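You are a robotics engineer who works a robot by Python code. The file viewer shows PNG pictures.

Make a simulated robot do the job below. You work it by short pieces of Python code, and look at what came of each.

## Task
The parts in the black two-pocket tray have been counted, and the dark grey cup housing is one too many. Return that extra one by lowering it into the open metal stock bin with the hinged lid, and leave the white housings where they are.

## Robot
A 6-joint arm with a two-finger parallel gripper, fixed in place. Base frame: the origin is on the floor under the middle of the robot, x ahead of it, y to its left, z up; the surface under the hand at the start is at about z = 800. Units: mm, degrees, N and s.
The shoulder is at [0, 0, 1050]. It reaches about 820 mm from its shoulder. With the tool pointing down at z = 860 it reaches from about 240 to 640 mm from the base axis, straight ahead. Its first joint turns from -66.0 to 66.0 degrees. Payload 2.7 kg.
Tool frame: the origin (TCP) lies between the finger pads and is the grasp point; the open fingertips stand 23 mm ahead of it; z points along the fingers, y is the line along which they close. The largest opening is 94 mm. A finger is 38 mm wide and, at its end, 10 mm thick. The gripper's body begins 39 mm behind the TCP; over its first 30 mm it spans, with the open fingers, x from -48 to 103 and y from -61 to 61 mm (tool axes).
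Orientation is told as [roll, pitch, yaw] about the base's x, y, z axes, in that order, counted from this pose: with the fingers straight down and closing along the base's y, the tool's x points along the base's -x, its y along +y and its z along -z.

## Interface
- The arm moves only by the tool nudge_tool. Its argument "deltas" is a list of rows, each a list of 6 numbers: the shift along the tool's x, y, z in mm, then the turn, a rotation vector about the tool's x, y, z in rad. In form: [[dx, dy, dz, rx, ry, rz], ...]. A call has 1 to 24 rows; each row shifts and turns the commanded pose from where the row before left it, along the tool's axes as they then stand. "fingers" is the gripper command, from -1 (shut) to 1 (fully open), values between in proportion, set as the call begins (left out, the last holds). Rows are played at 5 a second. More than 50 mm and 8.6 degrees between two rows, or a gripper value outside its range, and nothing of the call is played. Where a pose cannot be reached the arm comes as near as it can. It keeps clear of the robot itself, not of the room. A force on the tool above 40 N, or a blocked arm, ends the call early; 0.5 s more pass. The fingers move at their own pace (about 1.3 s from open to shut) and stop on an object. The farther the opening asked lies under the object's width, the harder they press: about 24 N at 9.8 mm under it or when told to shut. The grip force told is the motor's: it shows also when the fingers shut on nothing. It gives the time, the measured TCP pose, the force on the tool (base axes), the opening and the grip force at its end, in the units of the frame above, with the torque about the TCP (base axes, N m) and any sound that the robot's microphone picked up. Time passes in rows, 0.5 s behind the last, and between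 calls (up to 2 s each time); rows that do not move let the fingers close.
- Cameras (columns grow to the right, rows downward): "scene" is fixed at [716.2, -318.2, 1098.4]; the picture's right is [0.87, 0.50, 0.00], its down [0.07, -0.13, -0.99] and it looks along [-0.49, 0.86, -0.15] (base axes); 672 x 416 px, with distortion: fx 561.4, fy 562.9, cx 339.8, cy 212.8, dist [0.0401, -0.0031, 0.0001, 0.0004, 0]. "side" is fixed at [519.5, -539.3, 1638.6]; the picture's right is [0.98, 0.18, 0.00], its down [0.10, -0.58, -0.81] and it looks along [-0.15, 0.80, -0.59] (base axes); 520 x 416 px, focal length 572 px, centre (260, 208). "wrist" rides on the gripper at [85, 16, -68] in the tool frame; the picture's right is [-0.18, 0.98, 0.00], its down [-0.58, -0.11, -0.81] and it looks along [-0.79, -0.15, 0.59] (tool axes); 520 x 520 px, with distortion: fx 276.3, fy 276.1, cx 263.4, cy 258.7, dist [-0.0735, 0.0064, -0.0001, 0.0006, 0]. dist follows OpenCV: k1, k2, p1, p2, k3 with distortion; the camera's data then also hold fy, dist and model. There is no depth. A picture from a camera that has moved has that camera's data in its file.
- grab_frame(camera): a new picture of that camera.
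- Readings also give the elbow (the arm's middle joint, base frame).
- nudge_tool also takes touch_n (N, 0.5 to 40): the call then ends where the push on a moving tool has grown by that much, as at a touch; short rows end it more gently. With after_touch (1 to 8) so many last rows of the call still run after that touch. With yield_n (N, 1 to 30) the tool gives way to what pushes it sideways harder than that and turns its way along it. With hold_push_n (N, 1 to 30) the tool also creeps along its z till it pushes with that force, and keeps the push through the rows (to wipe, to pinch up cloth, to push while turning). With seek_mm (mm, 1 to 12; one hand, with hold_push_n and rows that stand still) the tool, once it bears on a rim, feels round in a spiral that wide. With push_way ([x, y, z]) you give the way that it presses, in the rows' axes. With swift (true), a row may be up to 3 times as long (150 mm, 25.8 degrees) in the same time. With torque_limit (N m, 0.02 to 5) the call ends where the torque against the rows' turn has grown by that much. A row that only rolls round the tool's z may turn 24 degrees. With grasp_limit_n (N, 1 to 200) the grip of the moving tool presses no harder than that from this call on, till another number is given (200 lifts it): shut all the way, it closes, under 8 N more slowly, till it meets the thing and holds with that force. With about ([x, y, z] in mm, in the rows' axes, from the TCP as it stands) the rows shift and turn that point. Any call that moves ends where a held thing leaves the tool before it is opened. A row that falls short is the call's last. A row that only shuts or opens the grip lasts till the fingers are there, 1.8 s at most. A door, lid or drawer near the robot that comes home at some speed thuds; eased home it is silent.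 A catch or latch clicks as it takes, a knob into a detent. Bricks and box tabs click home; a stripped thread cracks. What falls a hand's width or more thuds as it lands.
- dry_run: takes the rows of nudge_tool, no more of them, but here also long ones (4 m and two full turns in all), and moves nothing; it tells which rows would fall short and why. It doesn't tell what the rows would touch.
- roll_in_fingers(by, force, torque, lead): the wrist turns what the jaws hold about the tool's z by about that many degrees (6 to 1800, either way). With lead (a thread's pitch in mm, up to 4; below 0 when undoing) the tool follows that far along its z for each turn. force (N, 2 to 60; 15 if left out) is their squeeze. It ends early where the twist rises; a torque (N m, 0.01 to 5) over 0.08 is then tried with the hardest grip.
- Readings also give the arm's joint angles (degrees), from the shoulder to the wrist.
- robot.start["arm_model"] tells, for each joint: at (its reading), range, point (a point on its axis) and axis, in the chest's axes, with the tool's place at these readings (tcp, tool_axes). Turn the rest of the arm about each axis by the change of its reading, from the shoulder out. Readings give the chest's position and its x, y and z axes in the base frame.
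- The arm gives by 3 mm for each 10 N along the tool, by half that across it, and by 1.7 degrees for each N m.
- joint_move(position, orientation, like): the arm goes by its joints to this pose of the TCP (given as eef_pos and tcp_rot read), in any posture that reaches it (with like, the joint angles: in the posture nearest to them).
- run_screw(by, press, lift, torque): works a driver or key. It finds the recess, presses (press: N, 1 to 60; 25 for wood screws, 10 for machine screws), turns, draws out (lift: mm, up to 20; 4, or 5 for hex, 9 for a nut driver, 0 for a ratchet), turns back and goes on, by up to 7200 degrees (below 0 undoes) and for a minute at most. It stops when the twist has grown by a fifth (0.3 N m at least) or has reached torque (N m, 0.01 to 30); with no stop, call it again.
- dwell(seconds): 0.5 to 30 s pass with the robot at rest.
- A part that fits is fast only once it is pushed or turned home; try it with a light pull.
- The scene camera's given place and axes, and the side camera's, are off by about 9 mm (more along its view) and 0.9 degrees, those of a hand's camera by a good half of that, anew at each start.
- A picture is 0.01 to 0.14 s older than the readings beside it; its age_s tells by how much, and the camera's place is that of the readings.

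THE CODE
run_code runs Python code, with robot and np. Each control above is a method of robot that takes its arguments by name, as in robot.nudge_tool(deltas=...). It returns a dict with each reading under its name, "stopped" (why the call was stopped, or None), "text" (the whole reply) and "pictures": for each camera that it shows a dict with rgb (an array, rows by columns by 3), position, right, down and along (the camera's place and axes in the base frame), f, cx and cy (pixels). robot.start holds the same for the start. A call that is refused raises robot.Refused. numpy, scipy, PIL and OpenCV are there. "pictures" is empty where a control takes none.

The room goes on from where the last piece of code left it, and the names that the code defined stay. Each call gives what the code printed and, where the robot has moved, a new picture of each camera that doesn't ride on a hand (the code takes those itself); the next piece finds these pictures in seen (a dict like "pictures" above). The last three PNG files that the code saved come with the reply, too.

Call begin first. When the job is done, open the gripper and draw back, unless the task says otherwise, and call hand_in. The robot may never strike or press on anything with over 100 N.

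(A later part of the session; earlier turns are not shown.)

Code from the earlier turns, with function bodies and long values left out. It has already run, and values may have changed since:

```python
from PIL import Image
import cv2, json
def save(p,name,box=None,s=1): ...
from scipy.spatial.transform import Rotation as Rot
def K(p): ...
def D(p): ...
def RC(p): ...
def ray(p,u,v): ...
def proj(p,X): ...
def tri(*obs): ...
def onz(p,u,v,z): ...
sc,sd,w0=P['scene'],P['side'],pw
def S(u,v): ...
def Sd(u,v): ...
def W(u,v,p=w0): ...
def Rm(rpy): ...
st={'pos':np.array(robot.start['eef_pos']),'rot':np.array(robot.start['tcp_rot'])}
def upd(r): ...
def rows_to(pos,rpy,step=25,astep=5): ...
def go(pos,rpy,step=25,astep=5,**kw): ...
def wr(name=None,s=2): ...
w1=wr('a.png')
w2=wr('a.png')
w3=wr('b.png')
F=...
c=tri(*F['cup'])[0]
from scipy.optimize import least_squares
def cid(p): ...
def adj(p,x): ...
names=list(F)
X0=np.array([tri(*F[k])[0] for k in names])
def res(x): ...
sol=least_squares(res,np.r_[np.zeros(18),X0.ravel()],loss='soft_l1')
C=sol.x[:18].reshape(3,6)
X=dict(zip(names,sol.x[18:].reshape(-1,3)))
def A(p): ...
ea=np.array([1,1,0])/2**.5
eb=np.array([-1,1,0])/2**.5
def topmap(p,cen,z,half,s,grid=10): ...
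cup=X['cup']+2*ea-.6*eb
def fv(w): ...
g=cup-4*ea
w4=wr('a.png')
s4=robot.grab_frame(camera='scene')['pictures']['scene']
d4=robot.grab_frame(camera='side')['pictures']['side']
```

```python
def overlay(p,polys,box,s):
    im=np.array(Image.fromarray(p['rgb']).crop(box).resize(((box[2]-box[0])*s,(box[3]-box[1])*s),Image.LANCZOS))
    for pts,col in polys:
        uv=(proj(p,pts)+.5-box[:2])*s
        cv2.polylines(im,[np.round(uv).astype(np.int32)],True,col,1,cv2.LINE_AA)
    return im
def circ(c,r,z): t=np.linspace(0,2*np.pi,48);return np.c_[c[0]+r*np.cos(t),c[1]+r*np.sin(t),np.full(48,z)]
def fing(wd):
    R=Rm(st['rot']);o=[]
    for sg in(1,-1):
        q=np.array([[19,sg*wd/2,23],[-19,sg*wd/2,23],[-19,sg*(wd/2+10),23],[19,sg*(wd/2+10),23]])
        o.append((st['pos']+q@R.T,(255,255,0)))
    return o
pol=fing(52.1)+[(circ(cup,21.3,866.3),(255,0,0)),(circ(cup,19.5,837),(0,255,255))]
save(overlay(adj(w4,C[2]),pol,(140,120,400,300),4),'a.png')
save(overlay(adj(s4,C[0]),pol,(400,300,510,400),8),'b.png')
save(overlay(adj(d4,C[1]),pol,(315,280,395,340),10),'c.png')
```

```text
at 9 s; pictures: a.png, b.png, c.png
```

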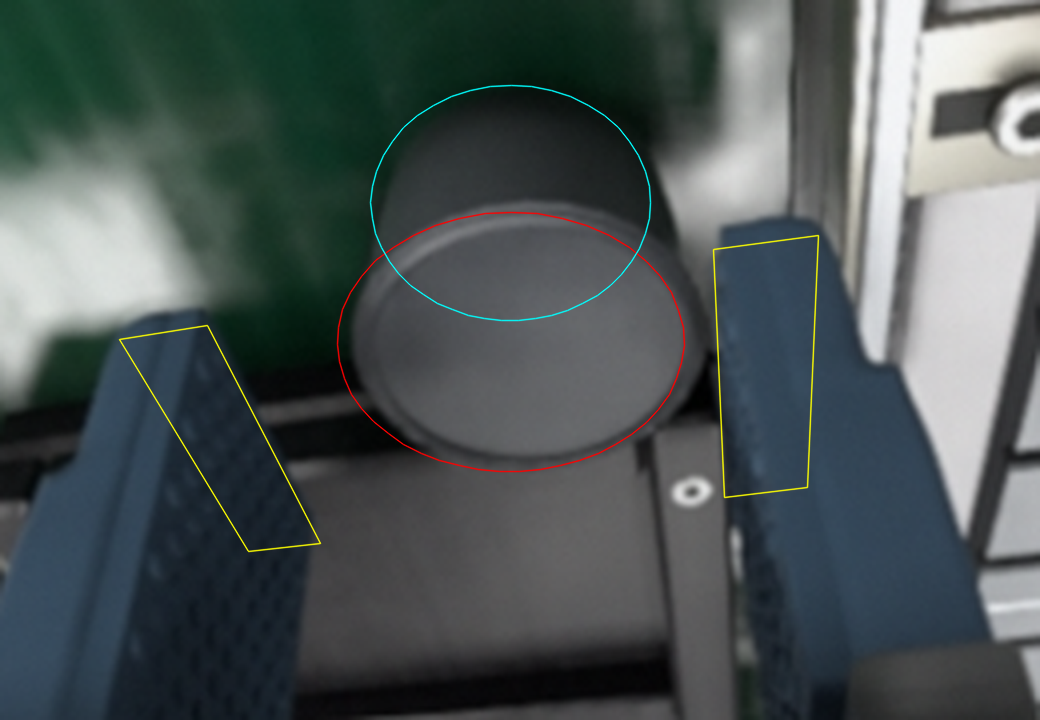

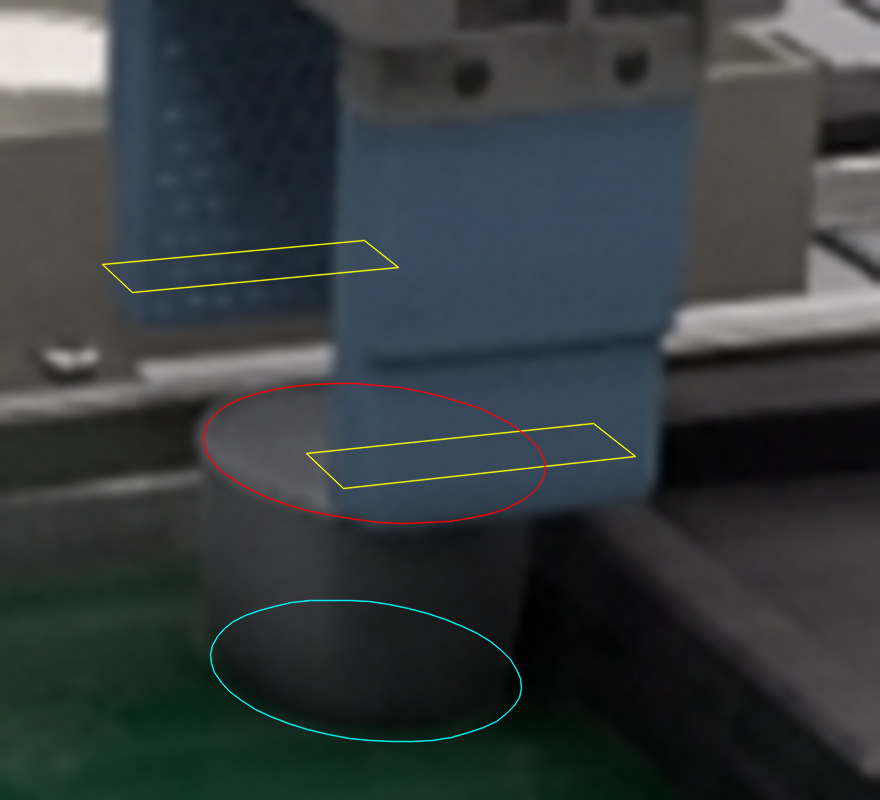

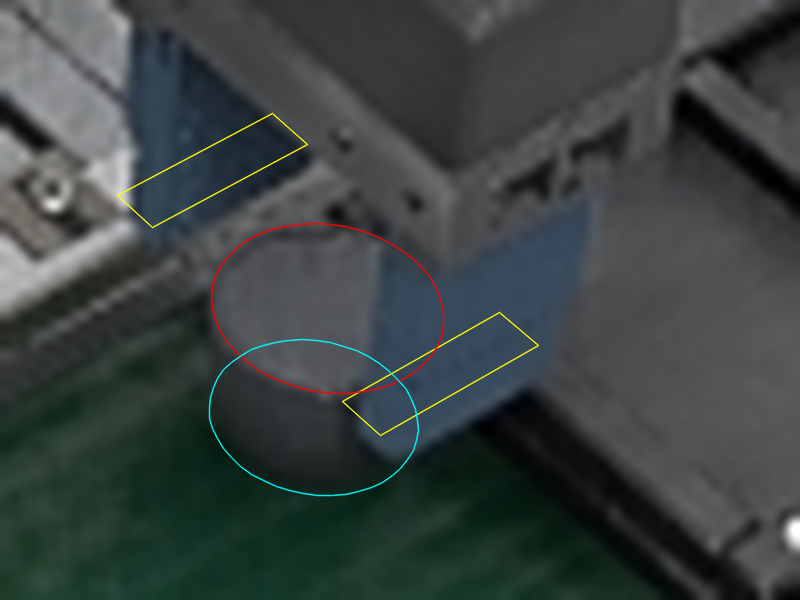

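```python
def sh(da=0,db=0,dz=0,n=1,**kw):
    R=Rm(st['rot']);d=R.T@(da*ea+db*eb+np.array([0,0,dz]))/n
    return upd(robot.nudge_tool(deltas=[[float(d[0]),float(d[1]),float(d[2]),0,0,0]]*n,**kw))
r=sh(-2.5,3.5,0,2)
r=sh(0,0,-6,3,touch_n=4)
r=upd(robot.dwell(seconds=0.5))
w5=wr();s5=robot.grab_frame(camera='scene')['pictures']['scene']
pol=fing(52.1)+[(circ(cup,21.3,866.3),(255,0,0))]
save(overlay(adj(w5,C[2]),pol,(140,120,400,300),4),'a.png')
save(overlay(adj(s5,C[0]),pol,(400,300,510,400),8),'b.png')
```

```text
{'time': 9.7, 'stopped': None, 'eef_pos': [544.5, 207.8, 901.8], 'tcp_rot': [-0.1, 0.1, 45.0], 'wrist_force': [-0.5, -0.2, -0.3], 'wrist_torque': [0.01, 0.01, 0.01], 'gripper_width': 52.1, 'grip_force': 0.1, 'joint angles': [-25.7, 57.1, 0.0, 61.0, 0.0, 62.0, -19.3]}
{'time': 10.6, 'stopped': None, 'eef_pos': [543.9, 208.1, 896.1], 'tcp_rot': [-0.1, 0.1, 45.0], 'wrist_force': [0.3, -0.4, 0.0], 'wrist_torque': [-0.03, -0.02, 0.0], 'gripper_width': 52.1, 'grip_force': 0.0, 'joint angles': [-25.7, 57.7, 0.0, 61.0, 0.0, 61.4, -19.3]}
{'time': 11.1, 'stopped': None, 'eef_pos': [543.8, 208.2, 896.2], 'tcp_rot': [0.0, 0.1, 45.0], 'wrist_force': [-0.5, 0.3, -0.5], 'wrist_torque': [0.03, 0.04, 0.03], 'gripper_width': 52.1, 'grip_force': 0.0, 'joint angles': [-25.7, 57.6, 0.0, 61.1, 0.0, 61.4, -19.3]}
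at 11 s; pictures: scene, side, a.png, b.png
```

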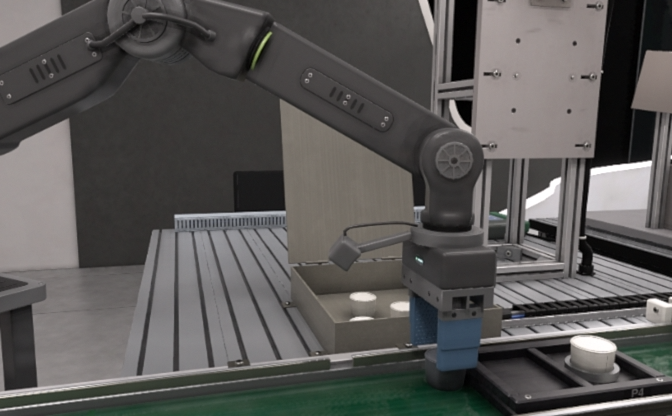

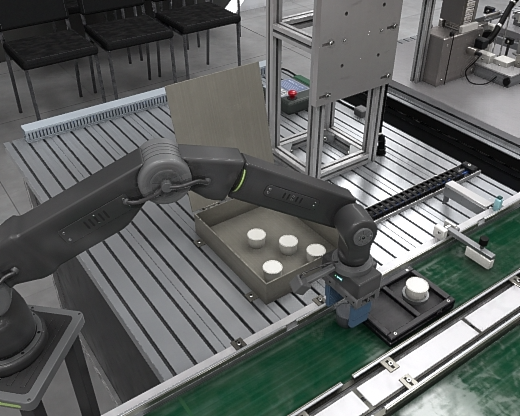

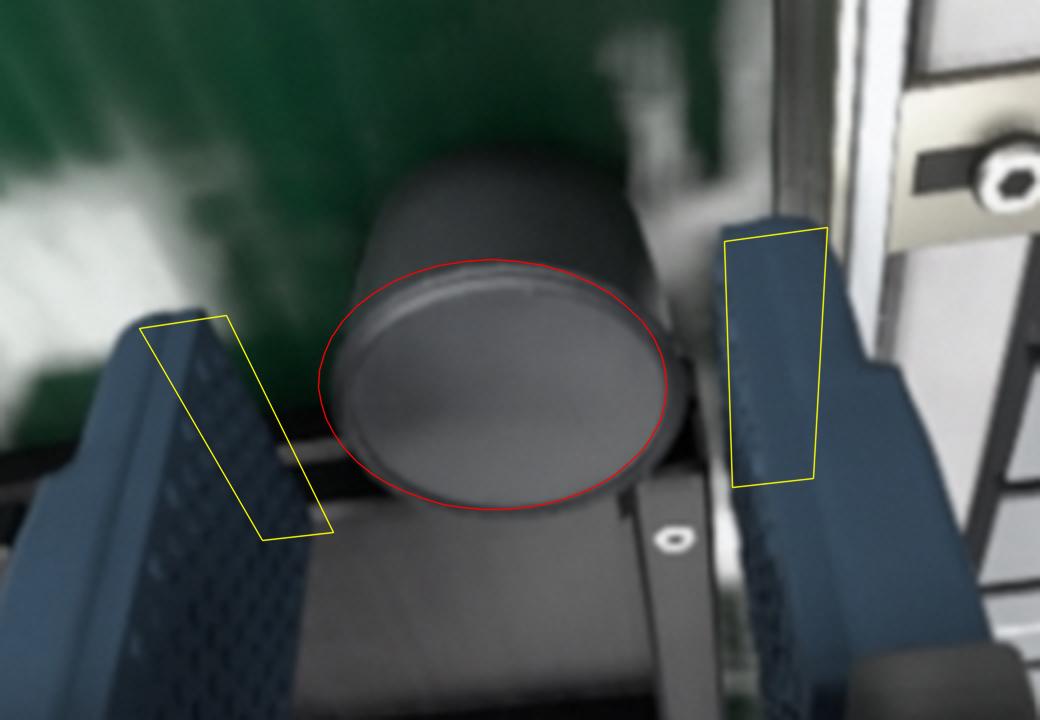

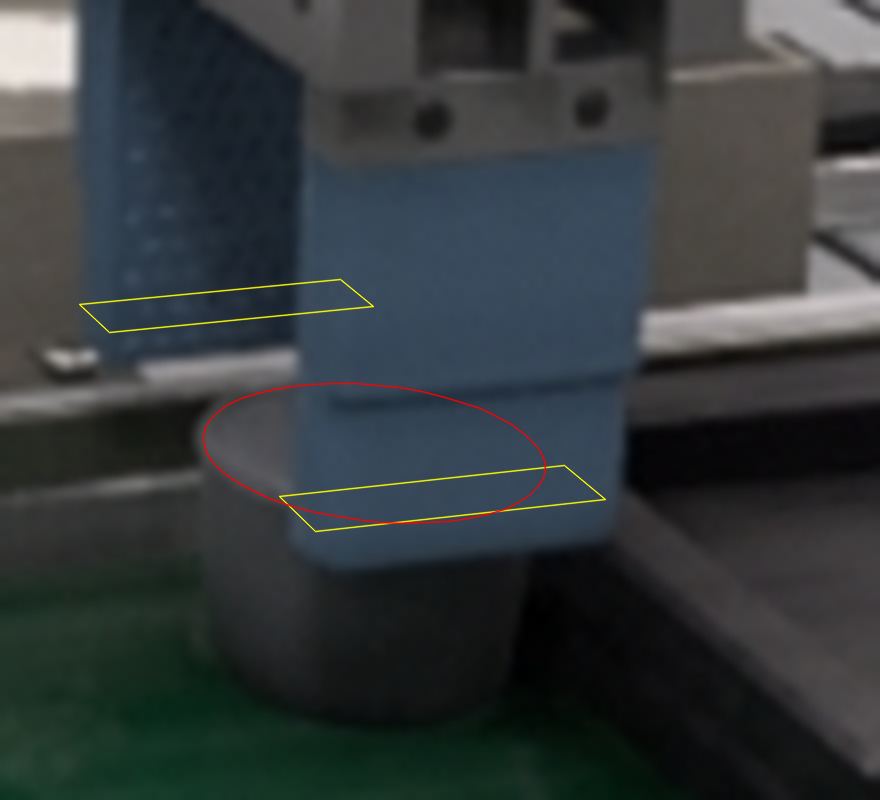

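```python
r=sh(0,1.2,0,1)
r=sh(0,0,-18,9,touch_n=4)
r=upd(robot.dwell(seconds=0.5))
w6=wr();s6=robot.grab_frame(camera='scene')['pictures']['scene']
save(w6,'a.png',(140,120,400,330),4)
save(s6,'b.png',(400,300,510,400),8)
```

```text
{'time': 11.5, 'stopped': None, 'eef_pos': [541.8, 208.2, 895.7], 'tcp_rot': [-0.1, 0.0, 45.0], 'wrist_force': [0.2, -0.8, -0.3], 'wrist_torque': [0.01, 0.0, 0.0], 'gripper_width': 52.1, 'grip_force': 0.1, 'joint angles': [-25.8, 57.4, 0.0, 61.5, 0.0, 61.1, -19.2]}
{'time': 13.6, 'stopped': None, 'eef_pos': [542.5, 208.3, 877.3], 'tcp_rot': [0.0, 0.1, 45.0], 'wrist_force': [-0.1, -1.1, 0.6], 'wrist_torque': [0.0, -0.02, 0.01], 'gripper_width': 52.1, 'grip_force': 0.0, 'joint angles': [-25.8, 59.5, 0.0, 61.2, 0.0, 59.5, -19.2]}
{'time': 14.1, 'stopped': None, 'eef_pos': [542.6, 208.3, 877.7], 'tcp_rot': [0.0, 0.1, 45.0], 'wrist_force': [0.8, 0.3, -0.6], 'wrist_torque': [0.02, 0.01, 0.02], 'gripper_width': 52.1, 'grip_force': 0.0, 'joint angles': [-25.8, 59.4, 0.0, 61.2, 0.0, 59.5, -19.2]}
at 14 s; pictures: scene, side, a.png, b.png
```

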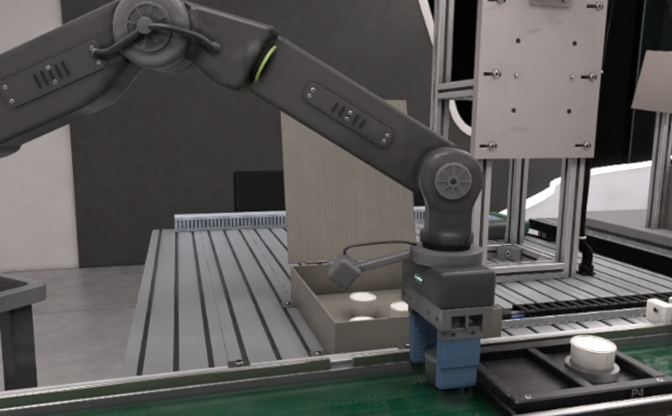

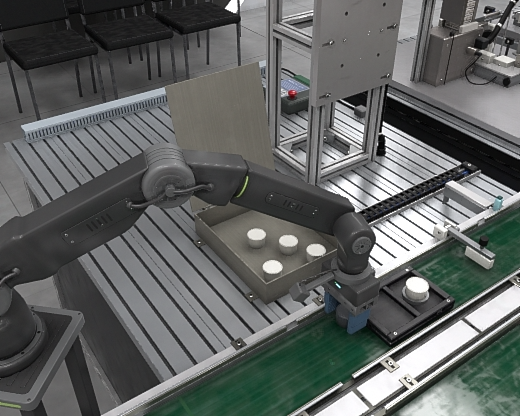

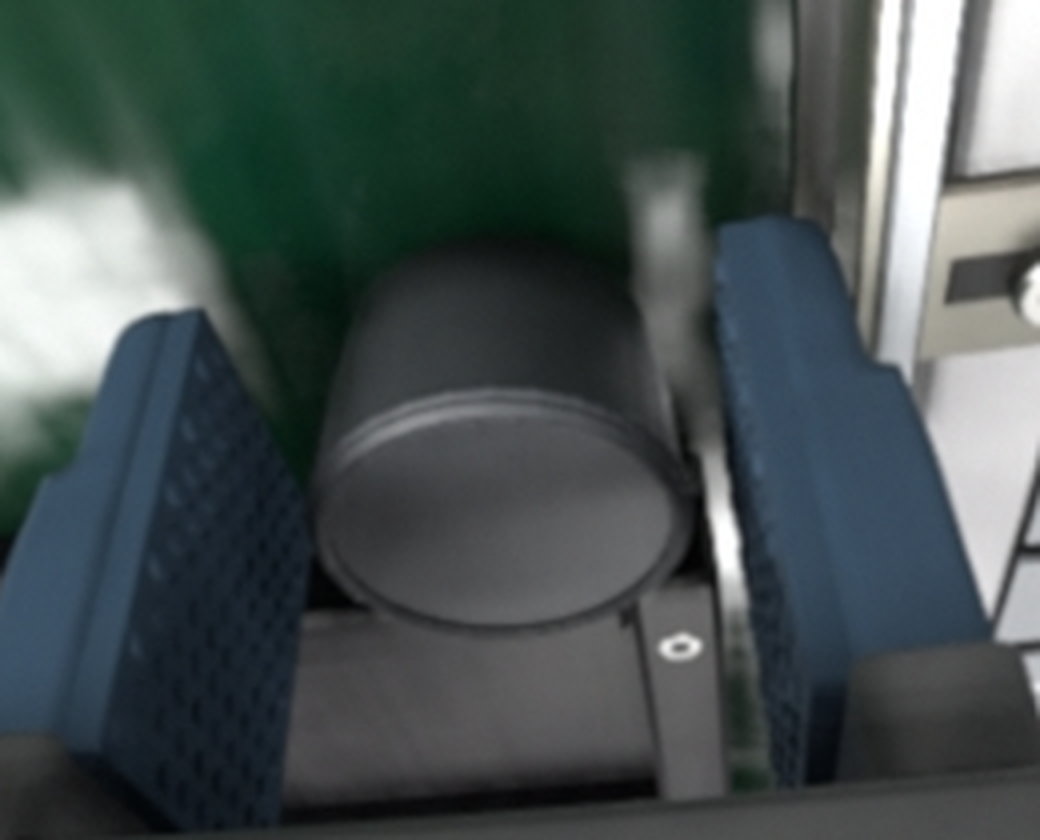

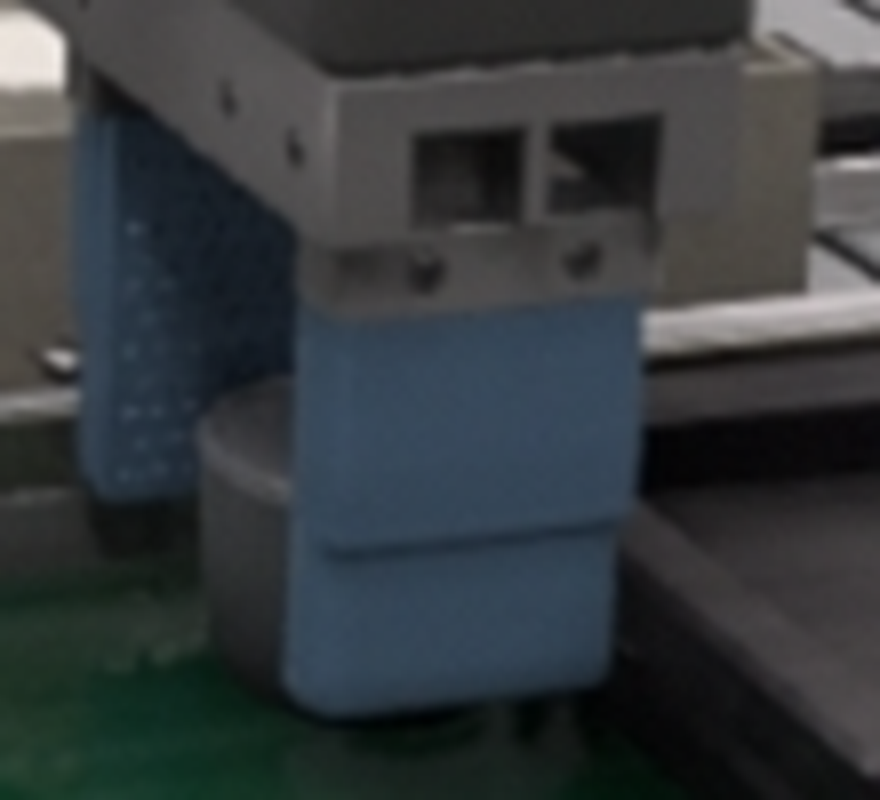

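```python
r=upd(robot.nudge_tool(deltas=[[0]*6]*8,fingers=-1,grasp_limit_n=14))
print(r['text'])
w7=wr();s7=robot.grab_frame(camera='scene')['pictures']['scene']
save(w7,'a.png',(140,120,400,330),4)
save(s7,'b.png',(400,300,510,400),8)
```

```text
{'time': 16.7, 'stopped': None, 'eef_pos': [544.0, 209.1, 878.3], 'tcp_rot': [0.0, 0.1, 45.0], 'wrist_force': [-1.0, 0.2, 0.2], 'wrist_torque': [0.02, 0.03, 0.01], 'gripper_width': 38.6, 'grip_force': 13.8, 'joint angles': [-25.8, 59.4, 0.0, 61.2, 0.0, 59.5, -19.2]}
time: 16.7
eef_pos: [544.0, 209.1, 878.3]
tcp_rot: [0.0, 0.1, 45.0]
wrist_force: [-1.0, 0.2, 0.2]
mean force: [0.07, -0.06, 0.18]
wrist_torque: [0.02, 0.03, 0.01]
gripper_width: 38.6
grip_force: 13.8
joint angles: [-25.8, 59.4, 0.0, 61.2, 0.0, 59.5, -19.2]
elbow: [261.5, 124.9, 1190.7]
joints allow a turn about the tool's z of: [190.0, -150.0]
chest position: [0.4, -0.4, 1050.3]
chest axes: [[1.0, 0.0, 0.0], [0.0, 1.0, 0.0], [0.0, 0.0, 1.0]]
at 17 s; pictures: scene, side, a.png, b.png
```

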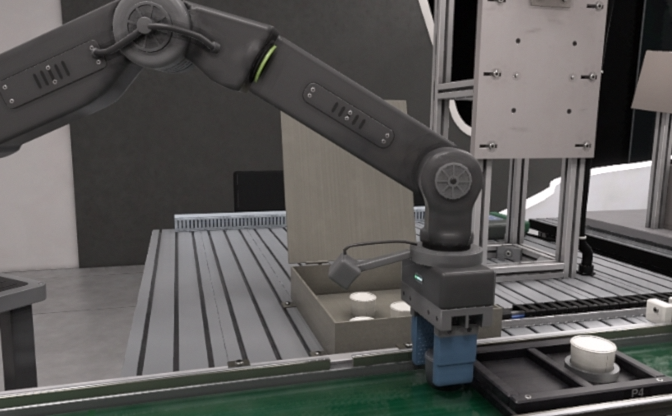

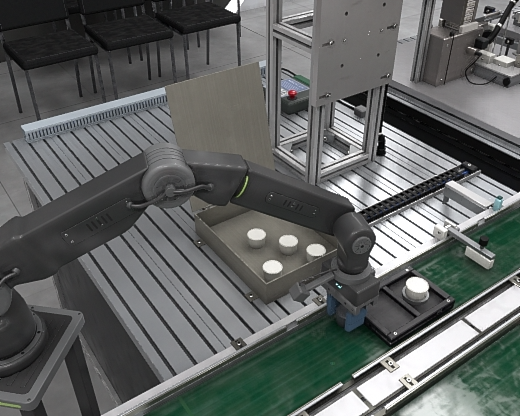

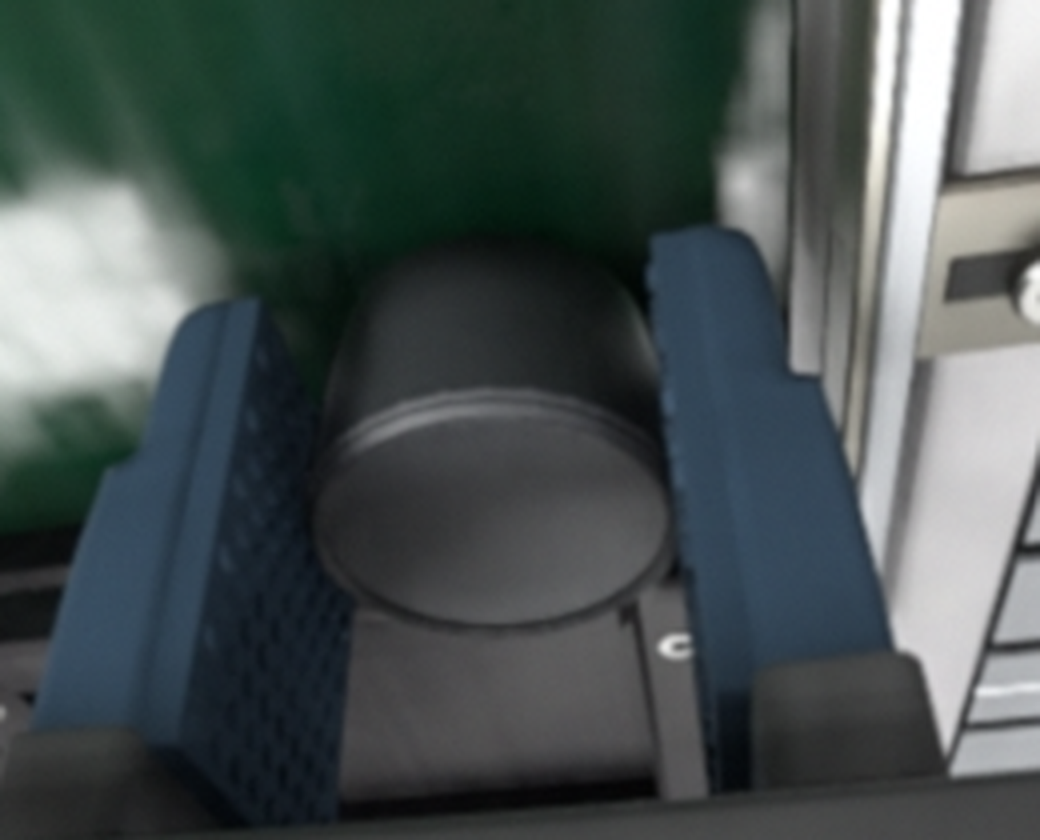

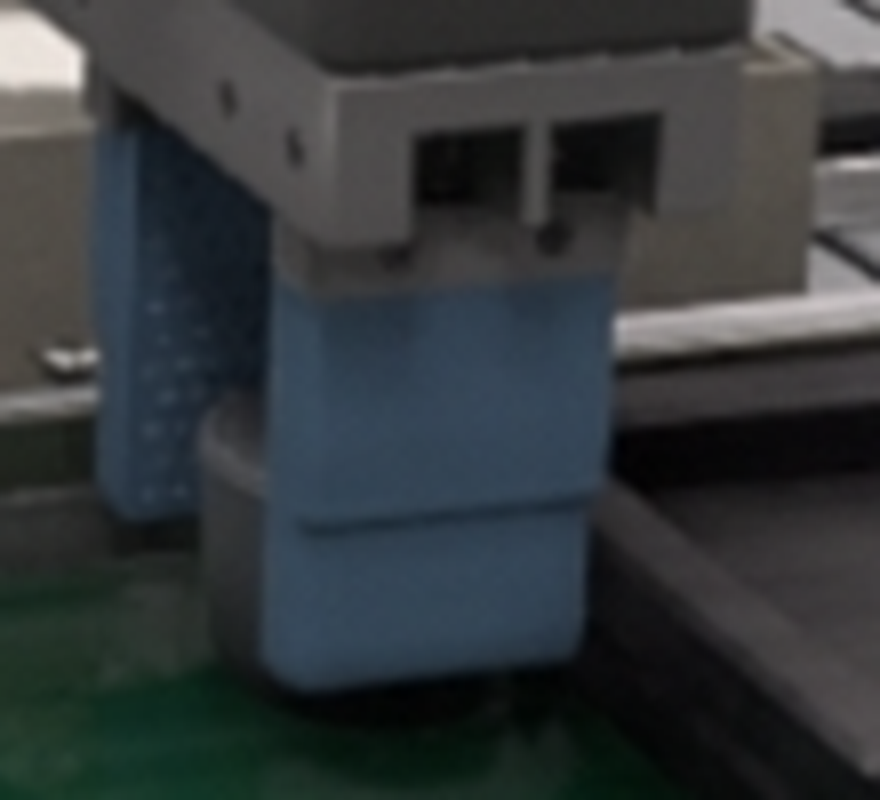

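```python
r=sh(-4,0,30,6)
r=sh(0,0,60,4)
r=upd(robot.dwell(seconds=0.6));print(r['text'])
w8=wr('a.png');s8=robot.grab_frame(camera='scene')['pictures']['scene']
save(s8,'b.png',(380,220,672,416),4)
```

```text
{'time': 18.2, 'stopped': None, 'eef_pos': [538.7, 206.5, 908.6], 'tcp_rot': [0.0, 0.1, 45.0], 'wrist_force': [-0.3, -0.1, -0.6], 'wrist_torque': [0.01, 0.0, -0.01], 'gripper_width': 38.6, 'grip_force': 14.2, 'joint angles': [-25.8, 55.5, 0.0, 62.9, 0.0, 61.7, -19.2]}
{'time': 19.4, 'stopped': None, 'eef_pos': [539.4, 206.3, 969.8], 'tcp_rot': [0.0, 0.1, 45.0], 'wrist_force': [-0.7, 1.0, -1.0], 'wrist_torque': [0.02, 0.01, 0.0], 'gripper_width': 38.6, 'grip_force': 13.8, 'joint angles': [-25.8, 50.8, 0.0, 60.2, 0.0, 69.0, -19.2]}
{'time': 20.0, 'stopped': None, 'eef_pos': [539.5, 206.3, 969.3], 'tcp_rot': [0.0, 0.1, 45.0], 'wrist_force': [-0.4, 0.3, 0.2], 'wrist_torque': [-0.01, -0.02, -0.01], 'gripper_width': 38.6, 'grip_force': 13.9, 'joint angles': [-25.8, 50.9, 0.0, 60.2, 0.0, 69.0, -19.2]}
time: 20.0
eef_pos: [539.5, 206.3, 969.3]
tcp_rot: [0.0, 0.1, 45.0]
wrist_force: [-0.4, 0.3, 0.2]
mean force: [0.02, 0.15, -0.17]
wrist_torque: [-0.01, -0.02, -0.01]
gripper_width: 38.6
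grip_force: 13.9
joint angles: [-25.8, 50.9, 0.0, 60.2, 0.0, 69.0, -19.2]
elbow: [241.6, 115.9, 1231.0]
chest position: [0.4, -0.4, 1050.3]
chest axes: [[1.0, 0.0, 0.0], [0.0, 1.0, 0.0], [0.0, 0.0, 1.0]]
at 20 s; pictures: scene, side, a.png, b.png
```

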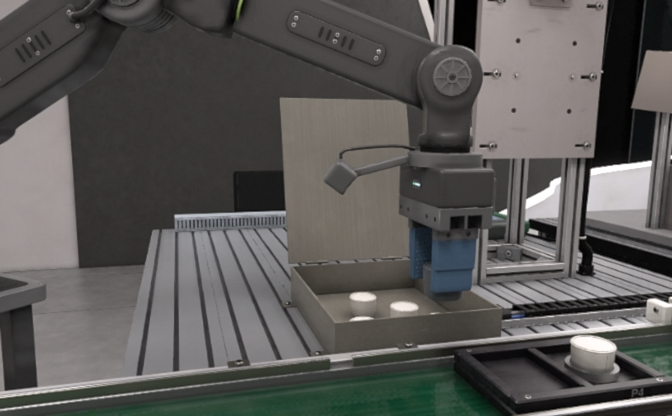

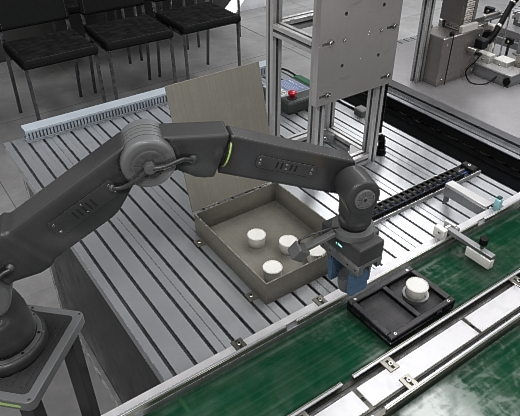

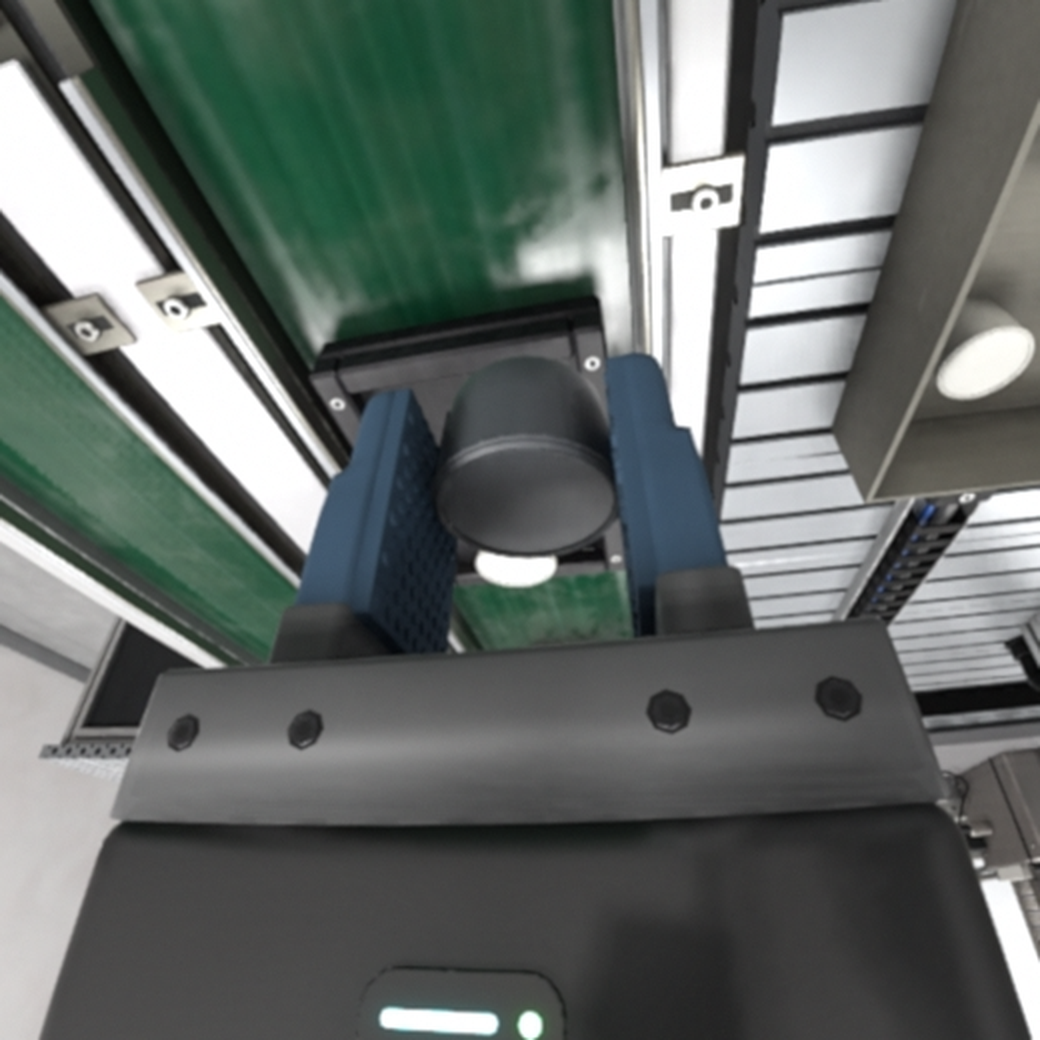

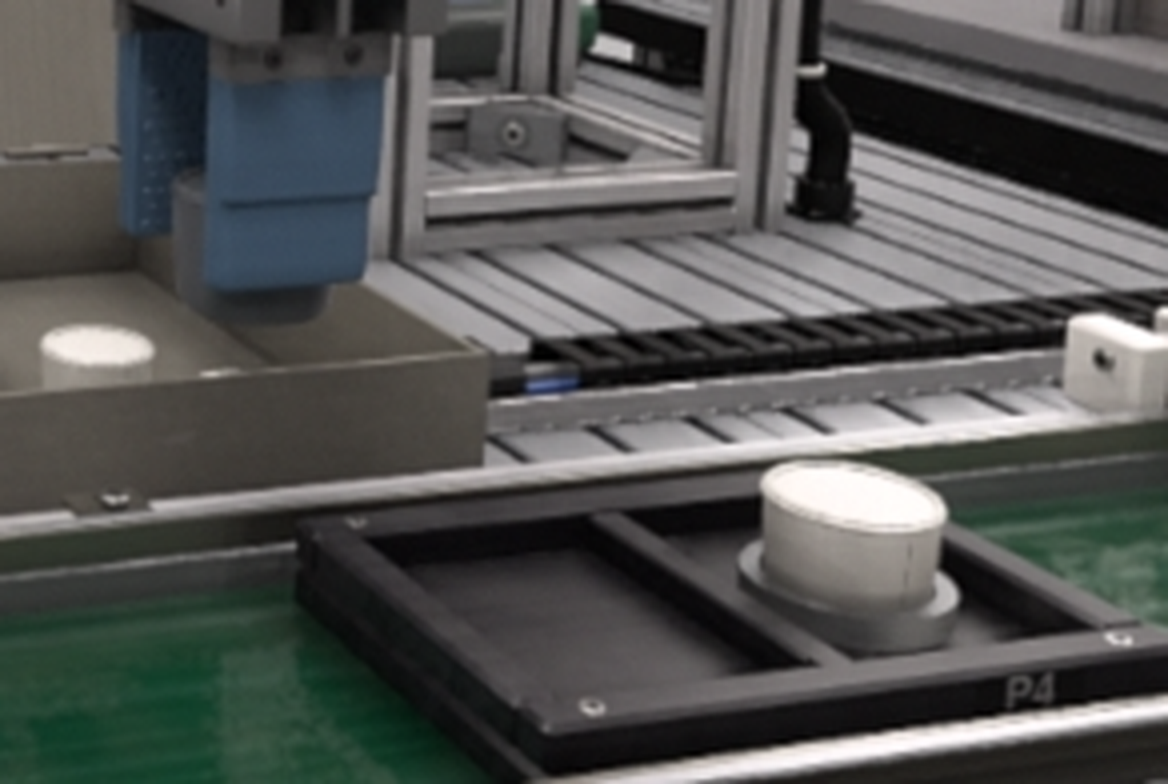

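```python
def ab(a,b,z): return a*ea+b*eb+np.array([0,0,z])
def toab(p): return np.array([p@ea,p@eb,p[2]]).round(1)
r=go(ab(560,0,980),[0,0,45],step=15)
w9=wr('a.png')
```

```text
{'time': 23.7, 'stopped': None, 'eef_pos': [397.2, 394.3, 978.6], 'tcp_rot': [-0.1, 0.1, 45.0], 'wrist_force': [0.0, -0.2, -0.4], 'wrist_torque': [-0.01, 0.01, -0.02], 'gripper_width': 38.6, 'grip_force': 14.5, 'joint angles': [-49.8, 46.6, 0.0, 66.3, 0.1, 67.2, 4.9]}
at 24 s; pictures: scene, side, a.png
```

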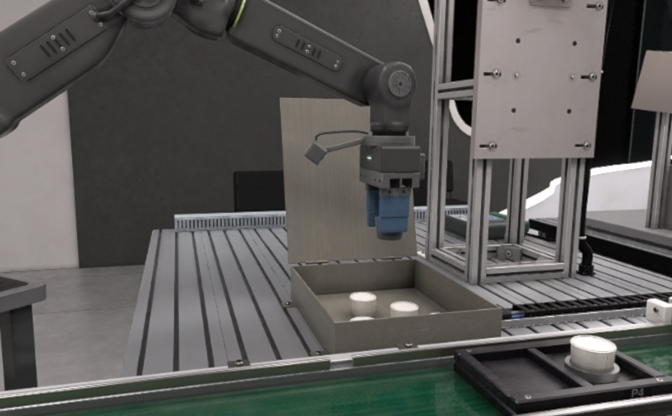

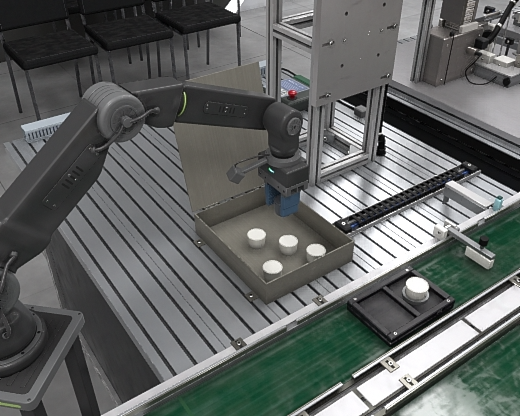

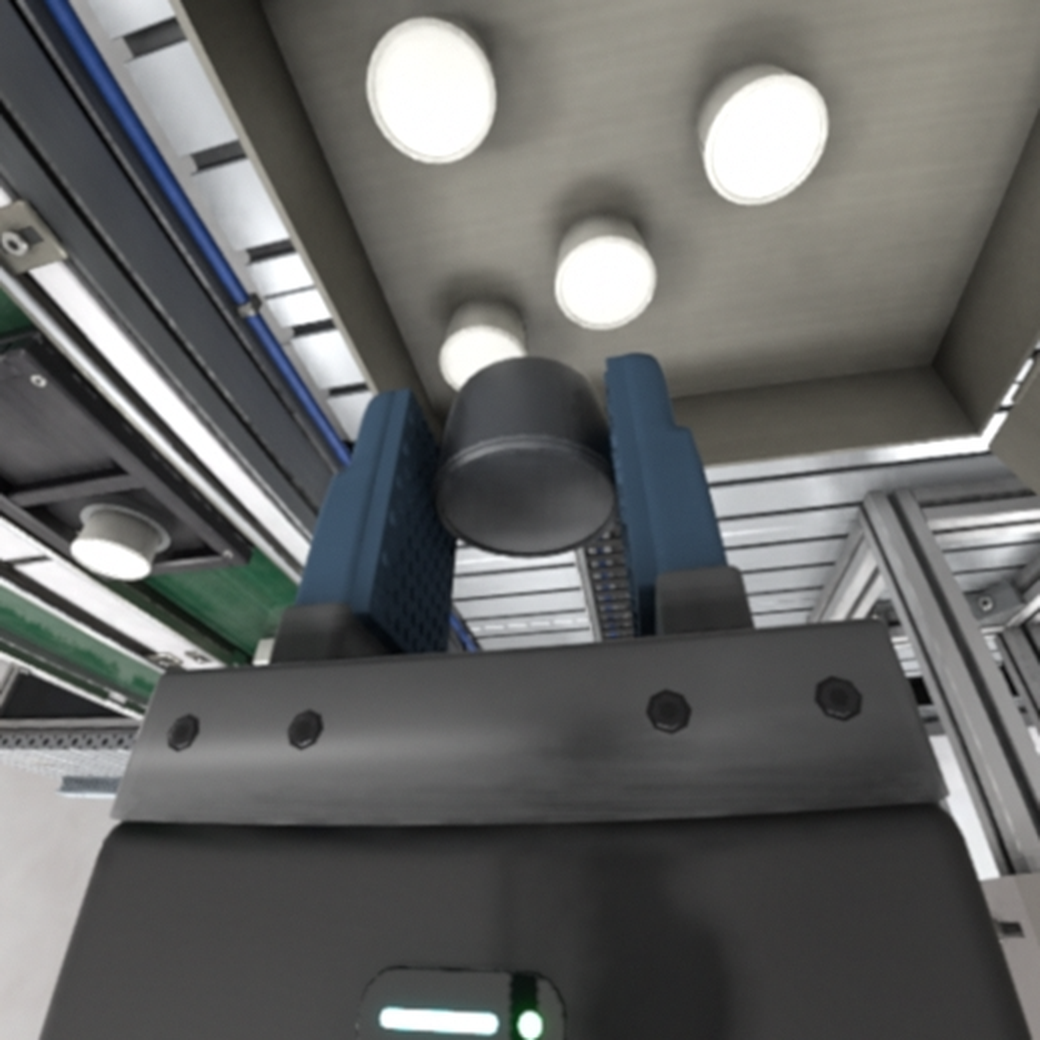

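```python
def T(*obs):
    Xx,e=tri(*[(A(p),u,v) for p,u,v in obs]);return toab(Xx),e
print('w4',T(W(432,90,w9),W(592,325),Sd(371,386)))
print('w1',T(W(765,136,w9),W(768,214),Sd(306,256)))
print('w2',T(W(605,282,w9),W(737,331),Sd(434,283)))
print('w3',T(*F['w3']))
print('BR top',T(W(986,443,w9),(sc,415,258),Sd(385,48)))
print('BR floor',T(W(933,364,w9),Sd(380,122)))
print('FR top',T(W(868,499,w8),(sc,501,307),Sd(695,283),W(717,495)))
print('FL top',T((sc,334,323),Sd(346,455),W(472,370)))
print('BL top',T((sc,291,265),Sd(62,180)))
print('lid top R',T((sc,406,99),(sd,258,63)))
print('lid top L',T((sc,280,97),(sd,166,87)))
for a,b in((615,105),(620,105),(625,105),(610,115),(500,35)):
    print(a,b,ab(a,b,0).round(),robot.dry_run(deltas=rows_to(ab(a,b,830),[0,0,45]))['text'], robot.dry_run(deltas=rows_to(ab(a,b,930),[0,0,45]))['text'])
```

```text
w4 (array([519.4, -26.2, 825.8]), [1.9, 1.6, 0.8])
w1 (array([553.8,  85.1, 824.3]), [2.0, 1.2, 1.2])
w2 (array([600.4,  24.7, 824. ]), [2.0, 1.5, 0.8])
w3 (array([630.7, -35.1, 825.4]), [0.3, 0.5, 0.4, 0.2])
BR top (array([693.2, 201.7, 853.8]), [3.7, 2.4, 1.9])
BR floor (array([689.4, 198.7, 799.5]), [1.2, 1.2])
FR top (array([697.8, -78.8, 849.4]), [0.4, 2.0, 1.2, 2.9])
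FL top (array([463.9, -81.2, 850.6]), [2.5, 0.9, 2.1])
BL top (array([457.4, 190.8, 856.1]), [0.2, 0.2])
lid top R (array([ 690.8,  271. , 1140. ]), [2.1, 2.1])
lid top L (array([ 455. ,  271.3, 1140.4]), [0.4, 0.4])
615 105 [361. 509.   0.] every row is in reach every row is in reach
620 105 [364. 513.   0.] every row is in reach every row is in reach
625 105 [368. 516.   0.] every row is in reach every row is in reach
610 115 [350. 513.   0.] every row is in reach every row is in reach
500 35 [329. 378.   0.] every row is in reach every row is in reach
at 24 s; pictures: scene, side
```

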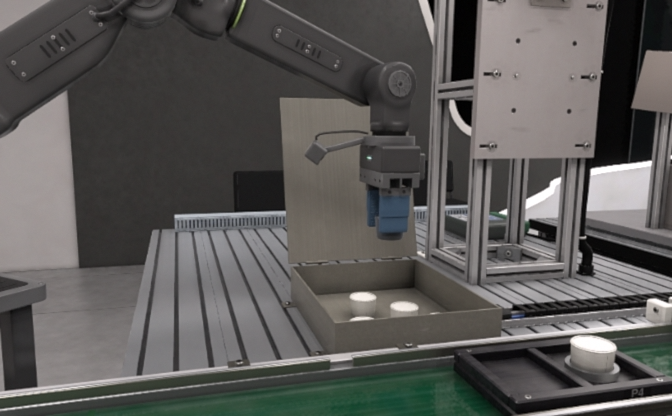

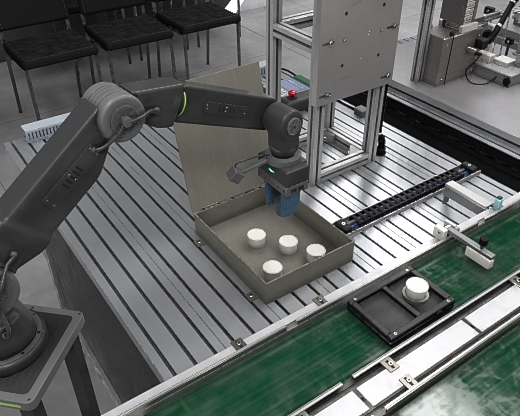

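```python
print('tower leg',toab(onz(*W(880,498,A(w9)),800)),T((sc,478,284),(sd,313,186)),T((sc,474,158),(sd,312,107)))
r=go(ab(622,105,940),[0,0,45],step=12)
r=go(ab(622,105,885),[0,0,45],step=6,touch_n=5)
print(toab(st['pos']))
w10=wr('a.png')
save(robot.grab_frame(camera='side')['pictures']['side'],'b.png',(180,120,380,310),5)
```

```text
tower leg [811.1 205.8 800. ] (array([817.8, 198.1, 793.9]), [3.1, 3.1]) (array([ 792.8,  191.2, 1034. ]), [3.2, 3.2])
{'time': 26.4, 'stopped': None, 'eef_pos': [364.9, 517.6, 940.3], 'tcp_rot': [-0.2, -0.3, 45.0], 'wrist_force': [0.9, 0.1, -0.1], 'wrist_torque': [-0.02, 0.01, 0.01], 'gripper_width': 38.6, 'grip_force': 13.8, 'joint angles': [-59.2, 69.5, 0.0, 29.7, -0.2, 80.6, 14.4]}
{'time': 29.2, 'stopped': None, 'eef_pos': [364.2, 510.6, 885.6], 'tcp_rot': [-0.1, 0.2, 44.9], 'wrist_force': [0.6, -0.6, 0.1], 'wrist_torque': [0.0, -0.01, 0.0], 'gripper_width': 38.6, 'grip_force': 13.5, 'joint angles': [-58.9, 71.7, 0.0, 35.3, 0.1, 73.2, 14.0]}
[618.6 103.5 885.6]
at 29 s; pictures: scene, side, a.png, b.png
```

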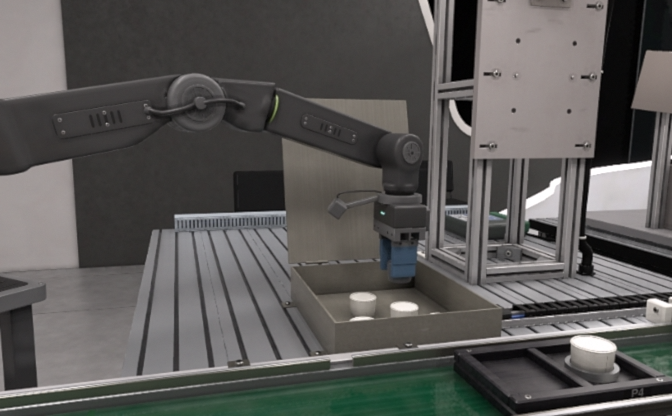

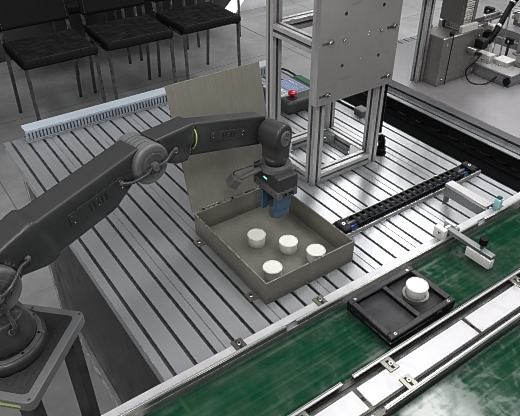

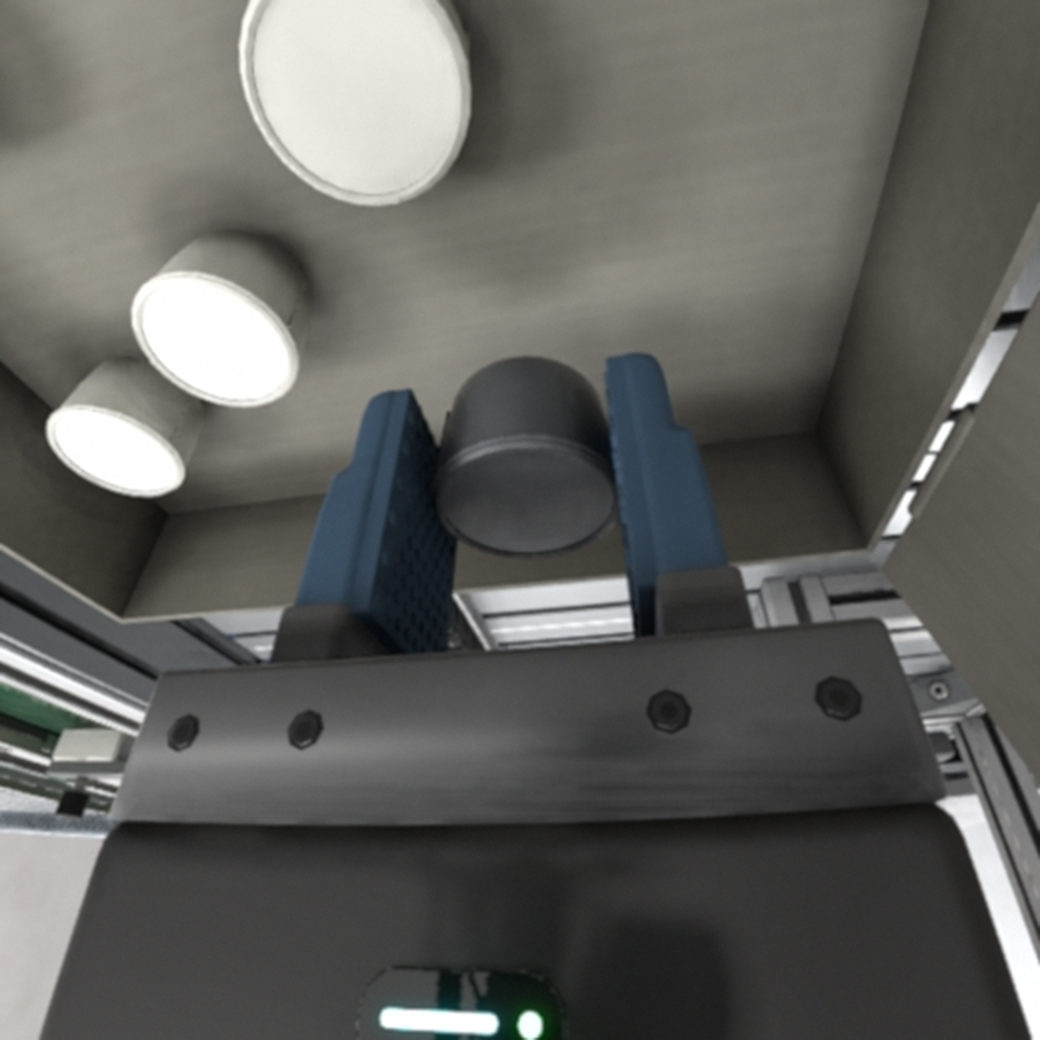

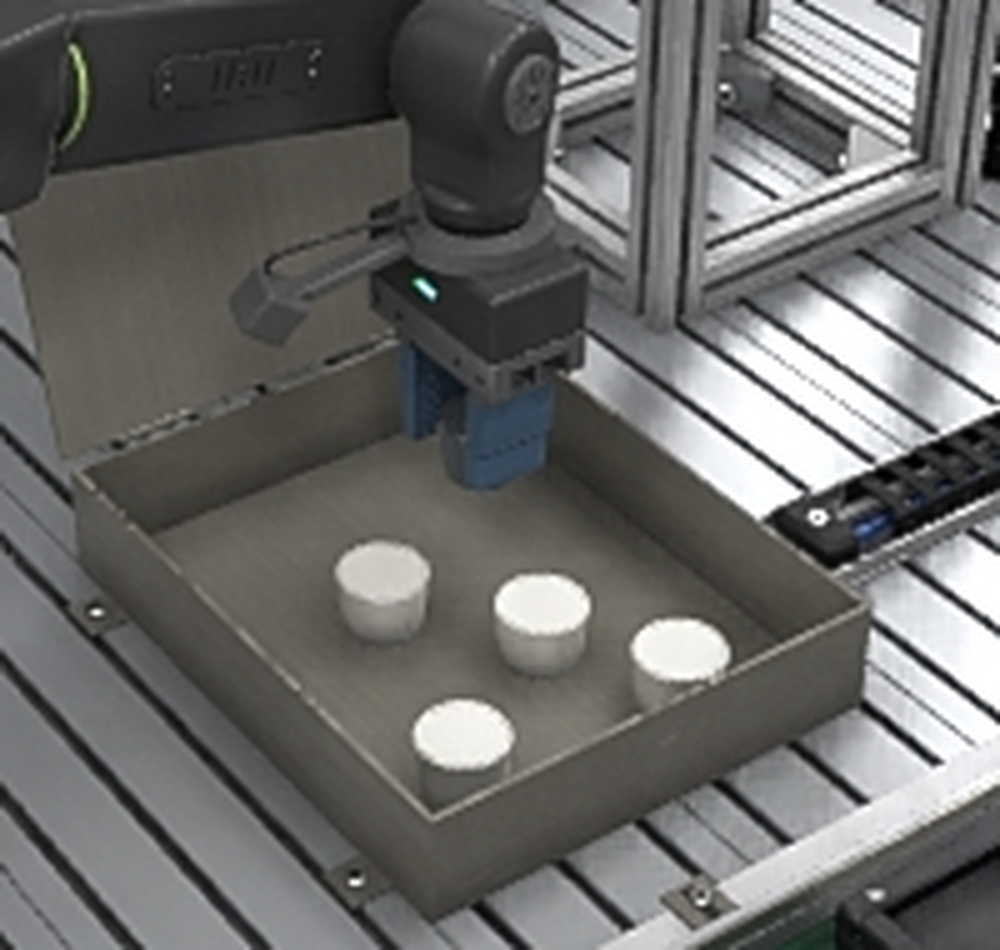

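```python
r=sh(4,4,-33,8,touch_n=4)
print(toab(st['pos']))
if not r['stopped']:
    r=sh(0,0,-24,24,touch_n=2.5)
    print(r['text'])
r=upd(robot.dwell(seconds=1));print(r['text'])
w11=wr('a.png')
save(robot.grab_frame(camera='side')['pictures']['side'],'b.png',(180,120,380,310),5)
```

```text
{'time': 31.1, 'stopped': None, 'eef_pos': [364.2, 517.6, 852.3], 'tcp_rot': [-0.1, 0.2, 44.9], 'wrist_force': [-1.4, 0.4, 0.2], 'wrist_torque': [-0.01, -0.04, 0.02], 'gripper_width': 38.6, 'grip_force': 14.1, 'joint angles': [-59.2, 77.4, 0.0, 29.8, 0.1, 73.0, 14.3]}
[623.5 108.5 852.3]
{'time': 35.1, 'stopped': "stopped in row 17: the force on the tool changed by as much as was asked; the commanded pose now lies on the row's line, as far along as the tool got", 'eef_pos': [364.3, 516.9, 839.0], 'tcp_rot': [-0.1, 0.2, 44.9], 'wrist_force': [-0.5, -0.5, -0.5], 'wrist_torque': [0.0, -0.03, 0.01], 'gripper_width': 38.6, 'grip_force': 13.6, 'joint angles': [-59.1, 78.4, 0.0, 30.3, 0.0, 71.5, 14.2]}
time: 35.1
eef_pos: [364.3, 516.9, 839.0]
tcp_rot: [-0.1, 0.2, 44.9]
wrist_force: [-0.5, -0.5, -0.5]
wrist_torque: [0.0, -0.03, 0.01]
gripper_width: 38.6
grip_force: 13.6
joint angles: [-59.1, 78.4, 0.0, 30.3, 0.0, 71.5, 14.2]
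elbow: [165.9, 275.5, 1085.8]
joints allow a turn about the tool's z of: [150.0, -180.0]
chest position: [0.4, -0.4, 1050.3]
chest axes: [[1.0, 0.0, 0.0], [0.0, 1.0, 0.0], [0.0, 0.0, 1.0]]
stopped in row 17: the force on the tool changed by as much as was asked; the commanded pose now lies on the row's line, as far along as the tool got
{'time': 36.1, 'stopped': None, 'eef_pos': [364.3, 517.0, 839.0], 'tcp_rot': [-0.1, 0.2, 44.9], 'wrist_force': [1.5, 1.3, 0.2], 'wrist_torque': [-0.02, -0.02, 0.01], 'gripper_width': 38.6, 'grip_force': 13.7, 'joint angles': [-59.2, 78.4, 0.0, 30.3, 0.1, 71.5, 14.2]}
time: 36.1
eef_pos: [364.3, 517.0, 839.0]
tcp_rot: [-0.1, 0.2, 44.9]
wrist_force: [1.5, 1.3, 0.2]
mean force: [0.03, -0.22, 0.3]
wrist_torque: [-0.02, -0.02, 0.01]
gripper_width: 38.6
grip_force: 13.7
joint angles: [-59.2, 78.4, 0.0, 30.3, 0.1, 71.5, 14.2]
elbow: [165.9, 275.5, 1085.8]
chest position: [0.4, -0.4, 1050.3]
chest axes: [[1.0, 0.0, 0.0], [0.0, 1.0, 0.0], [0.0, 0.0, 1.0]]
at 36 s; pictures: scene, side, a.png, b.png
```

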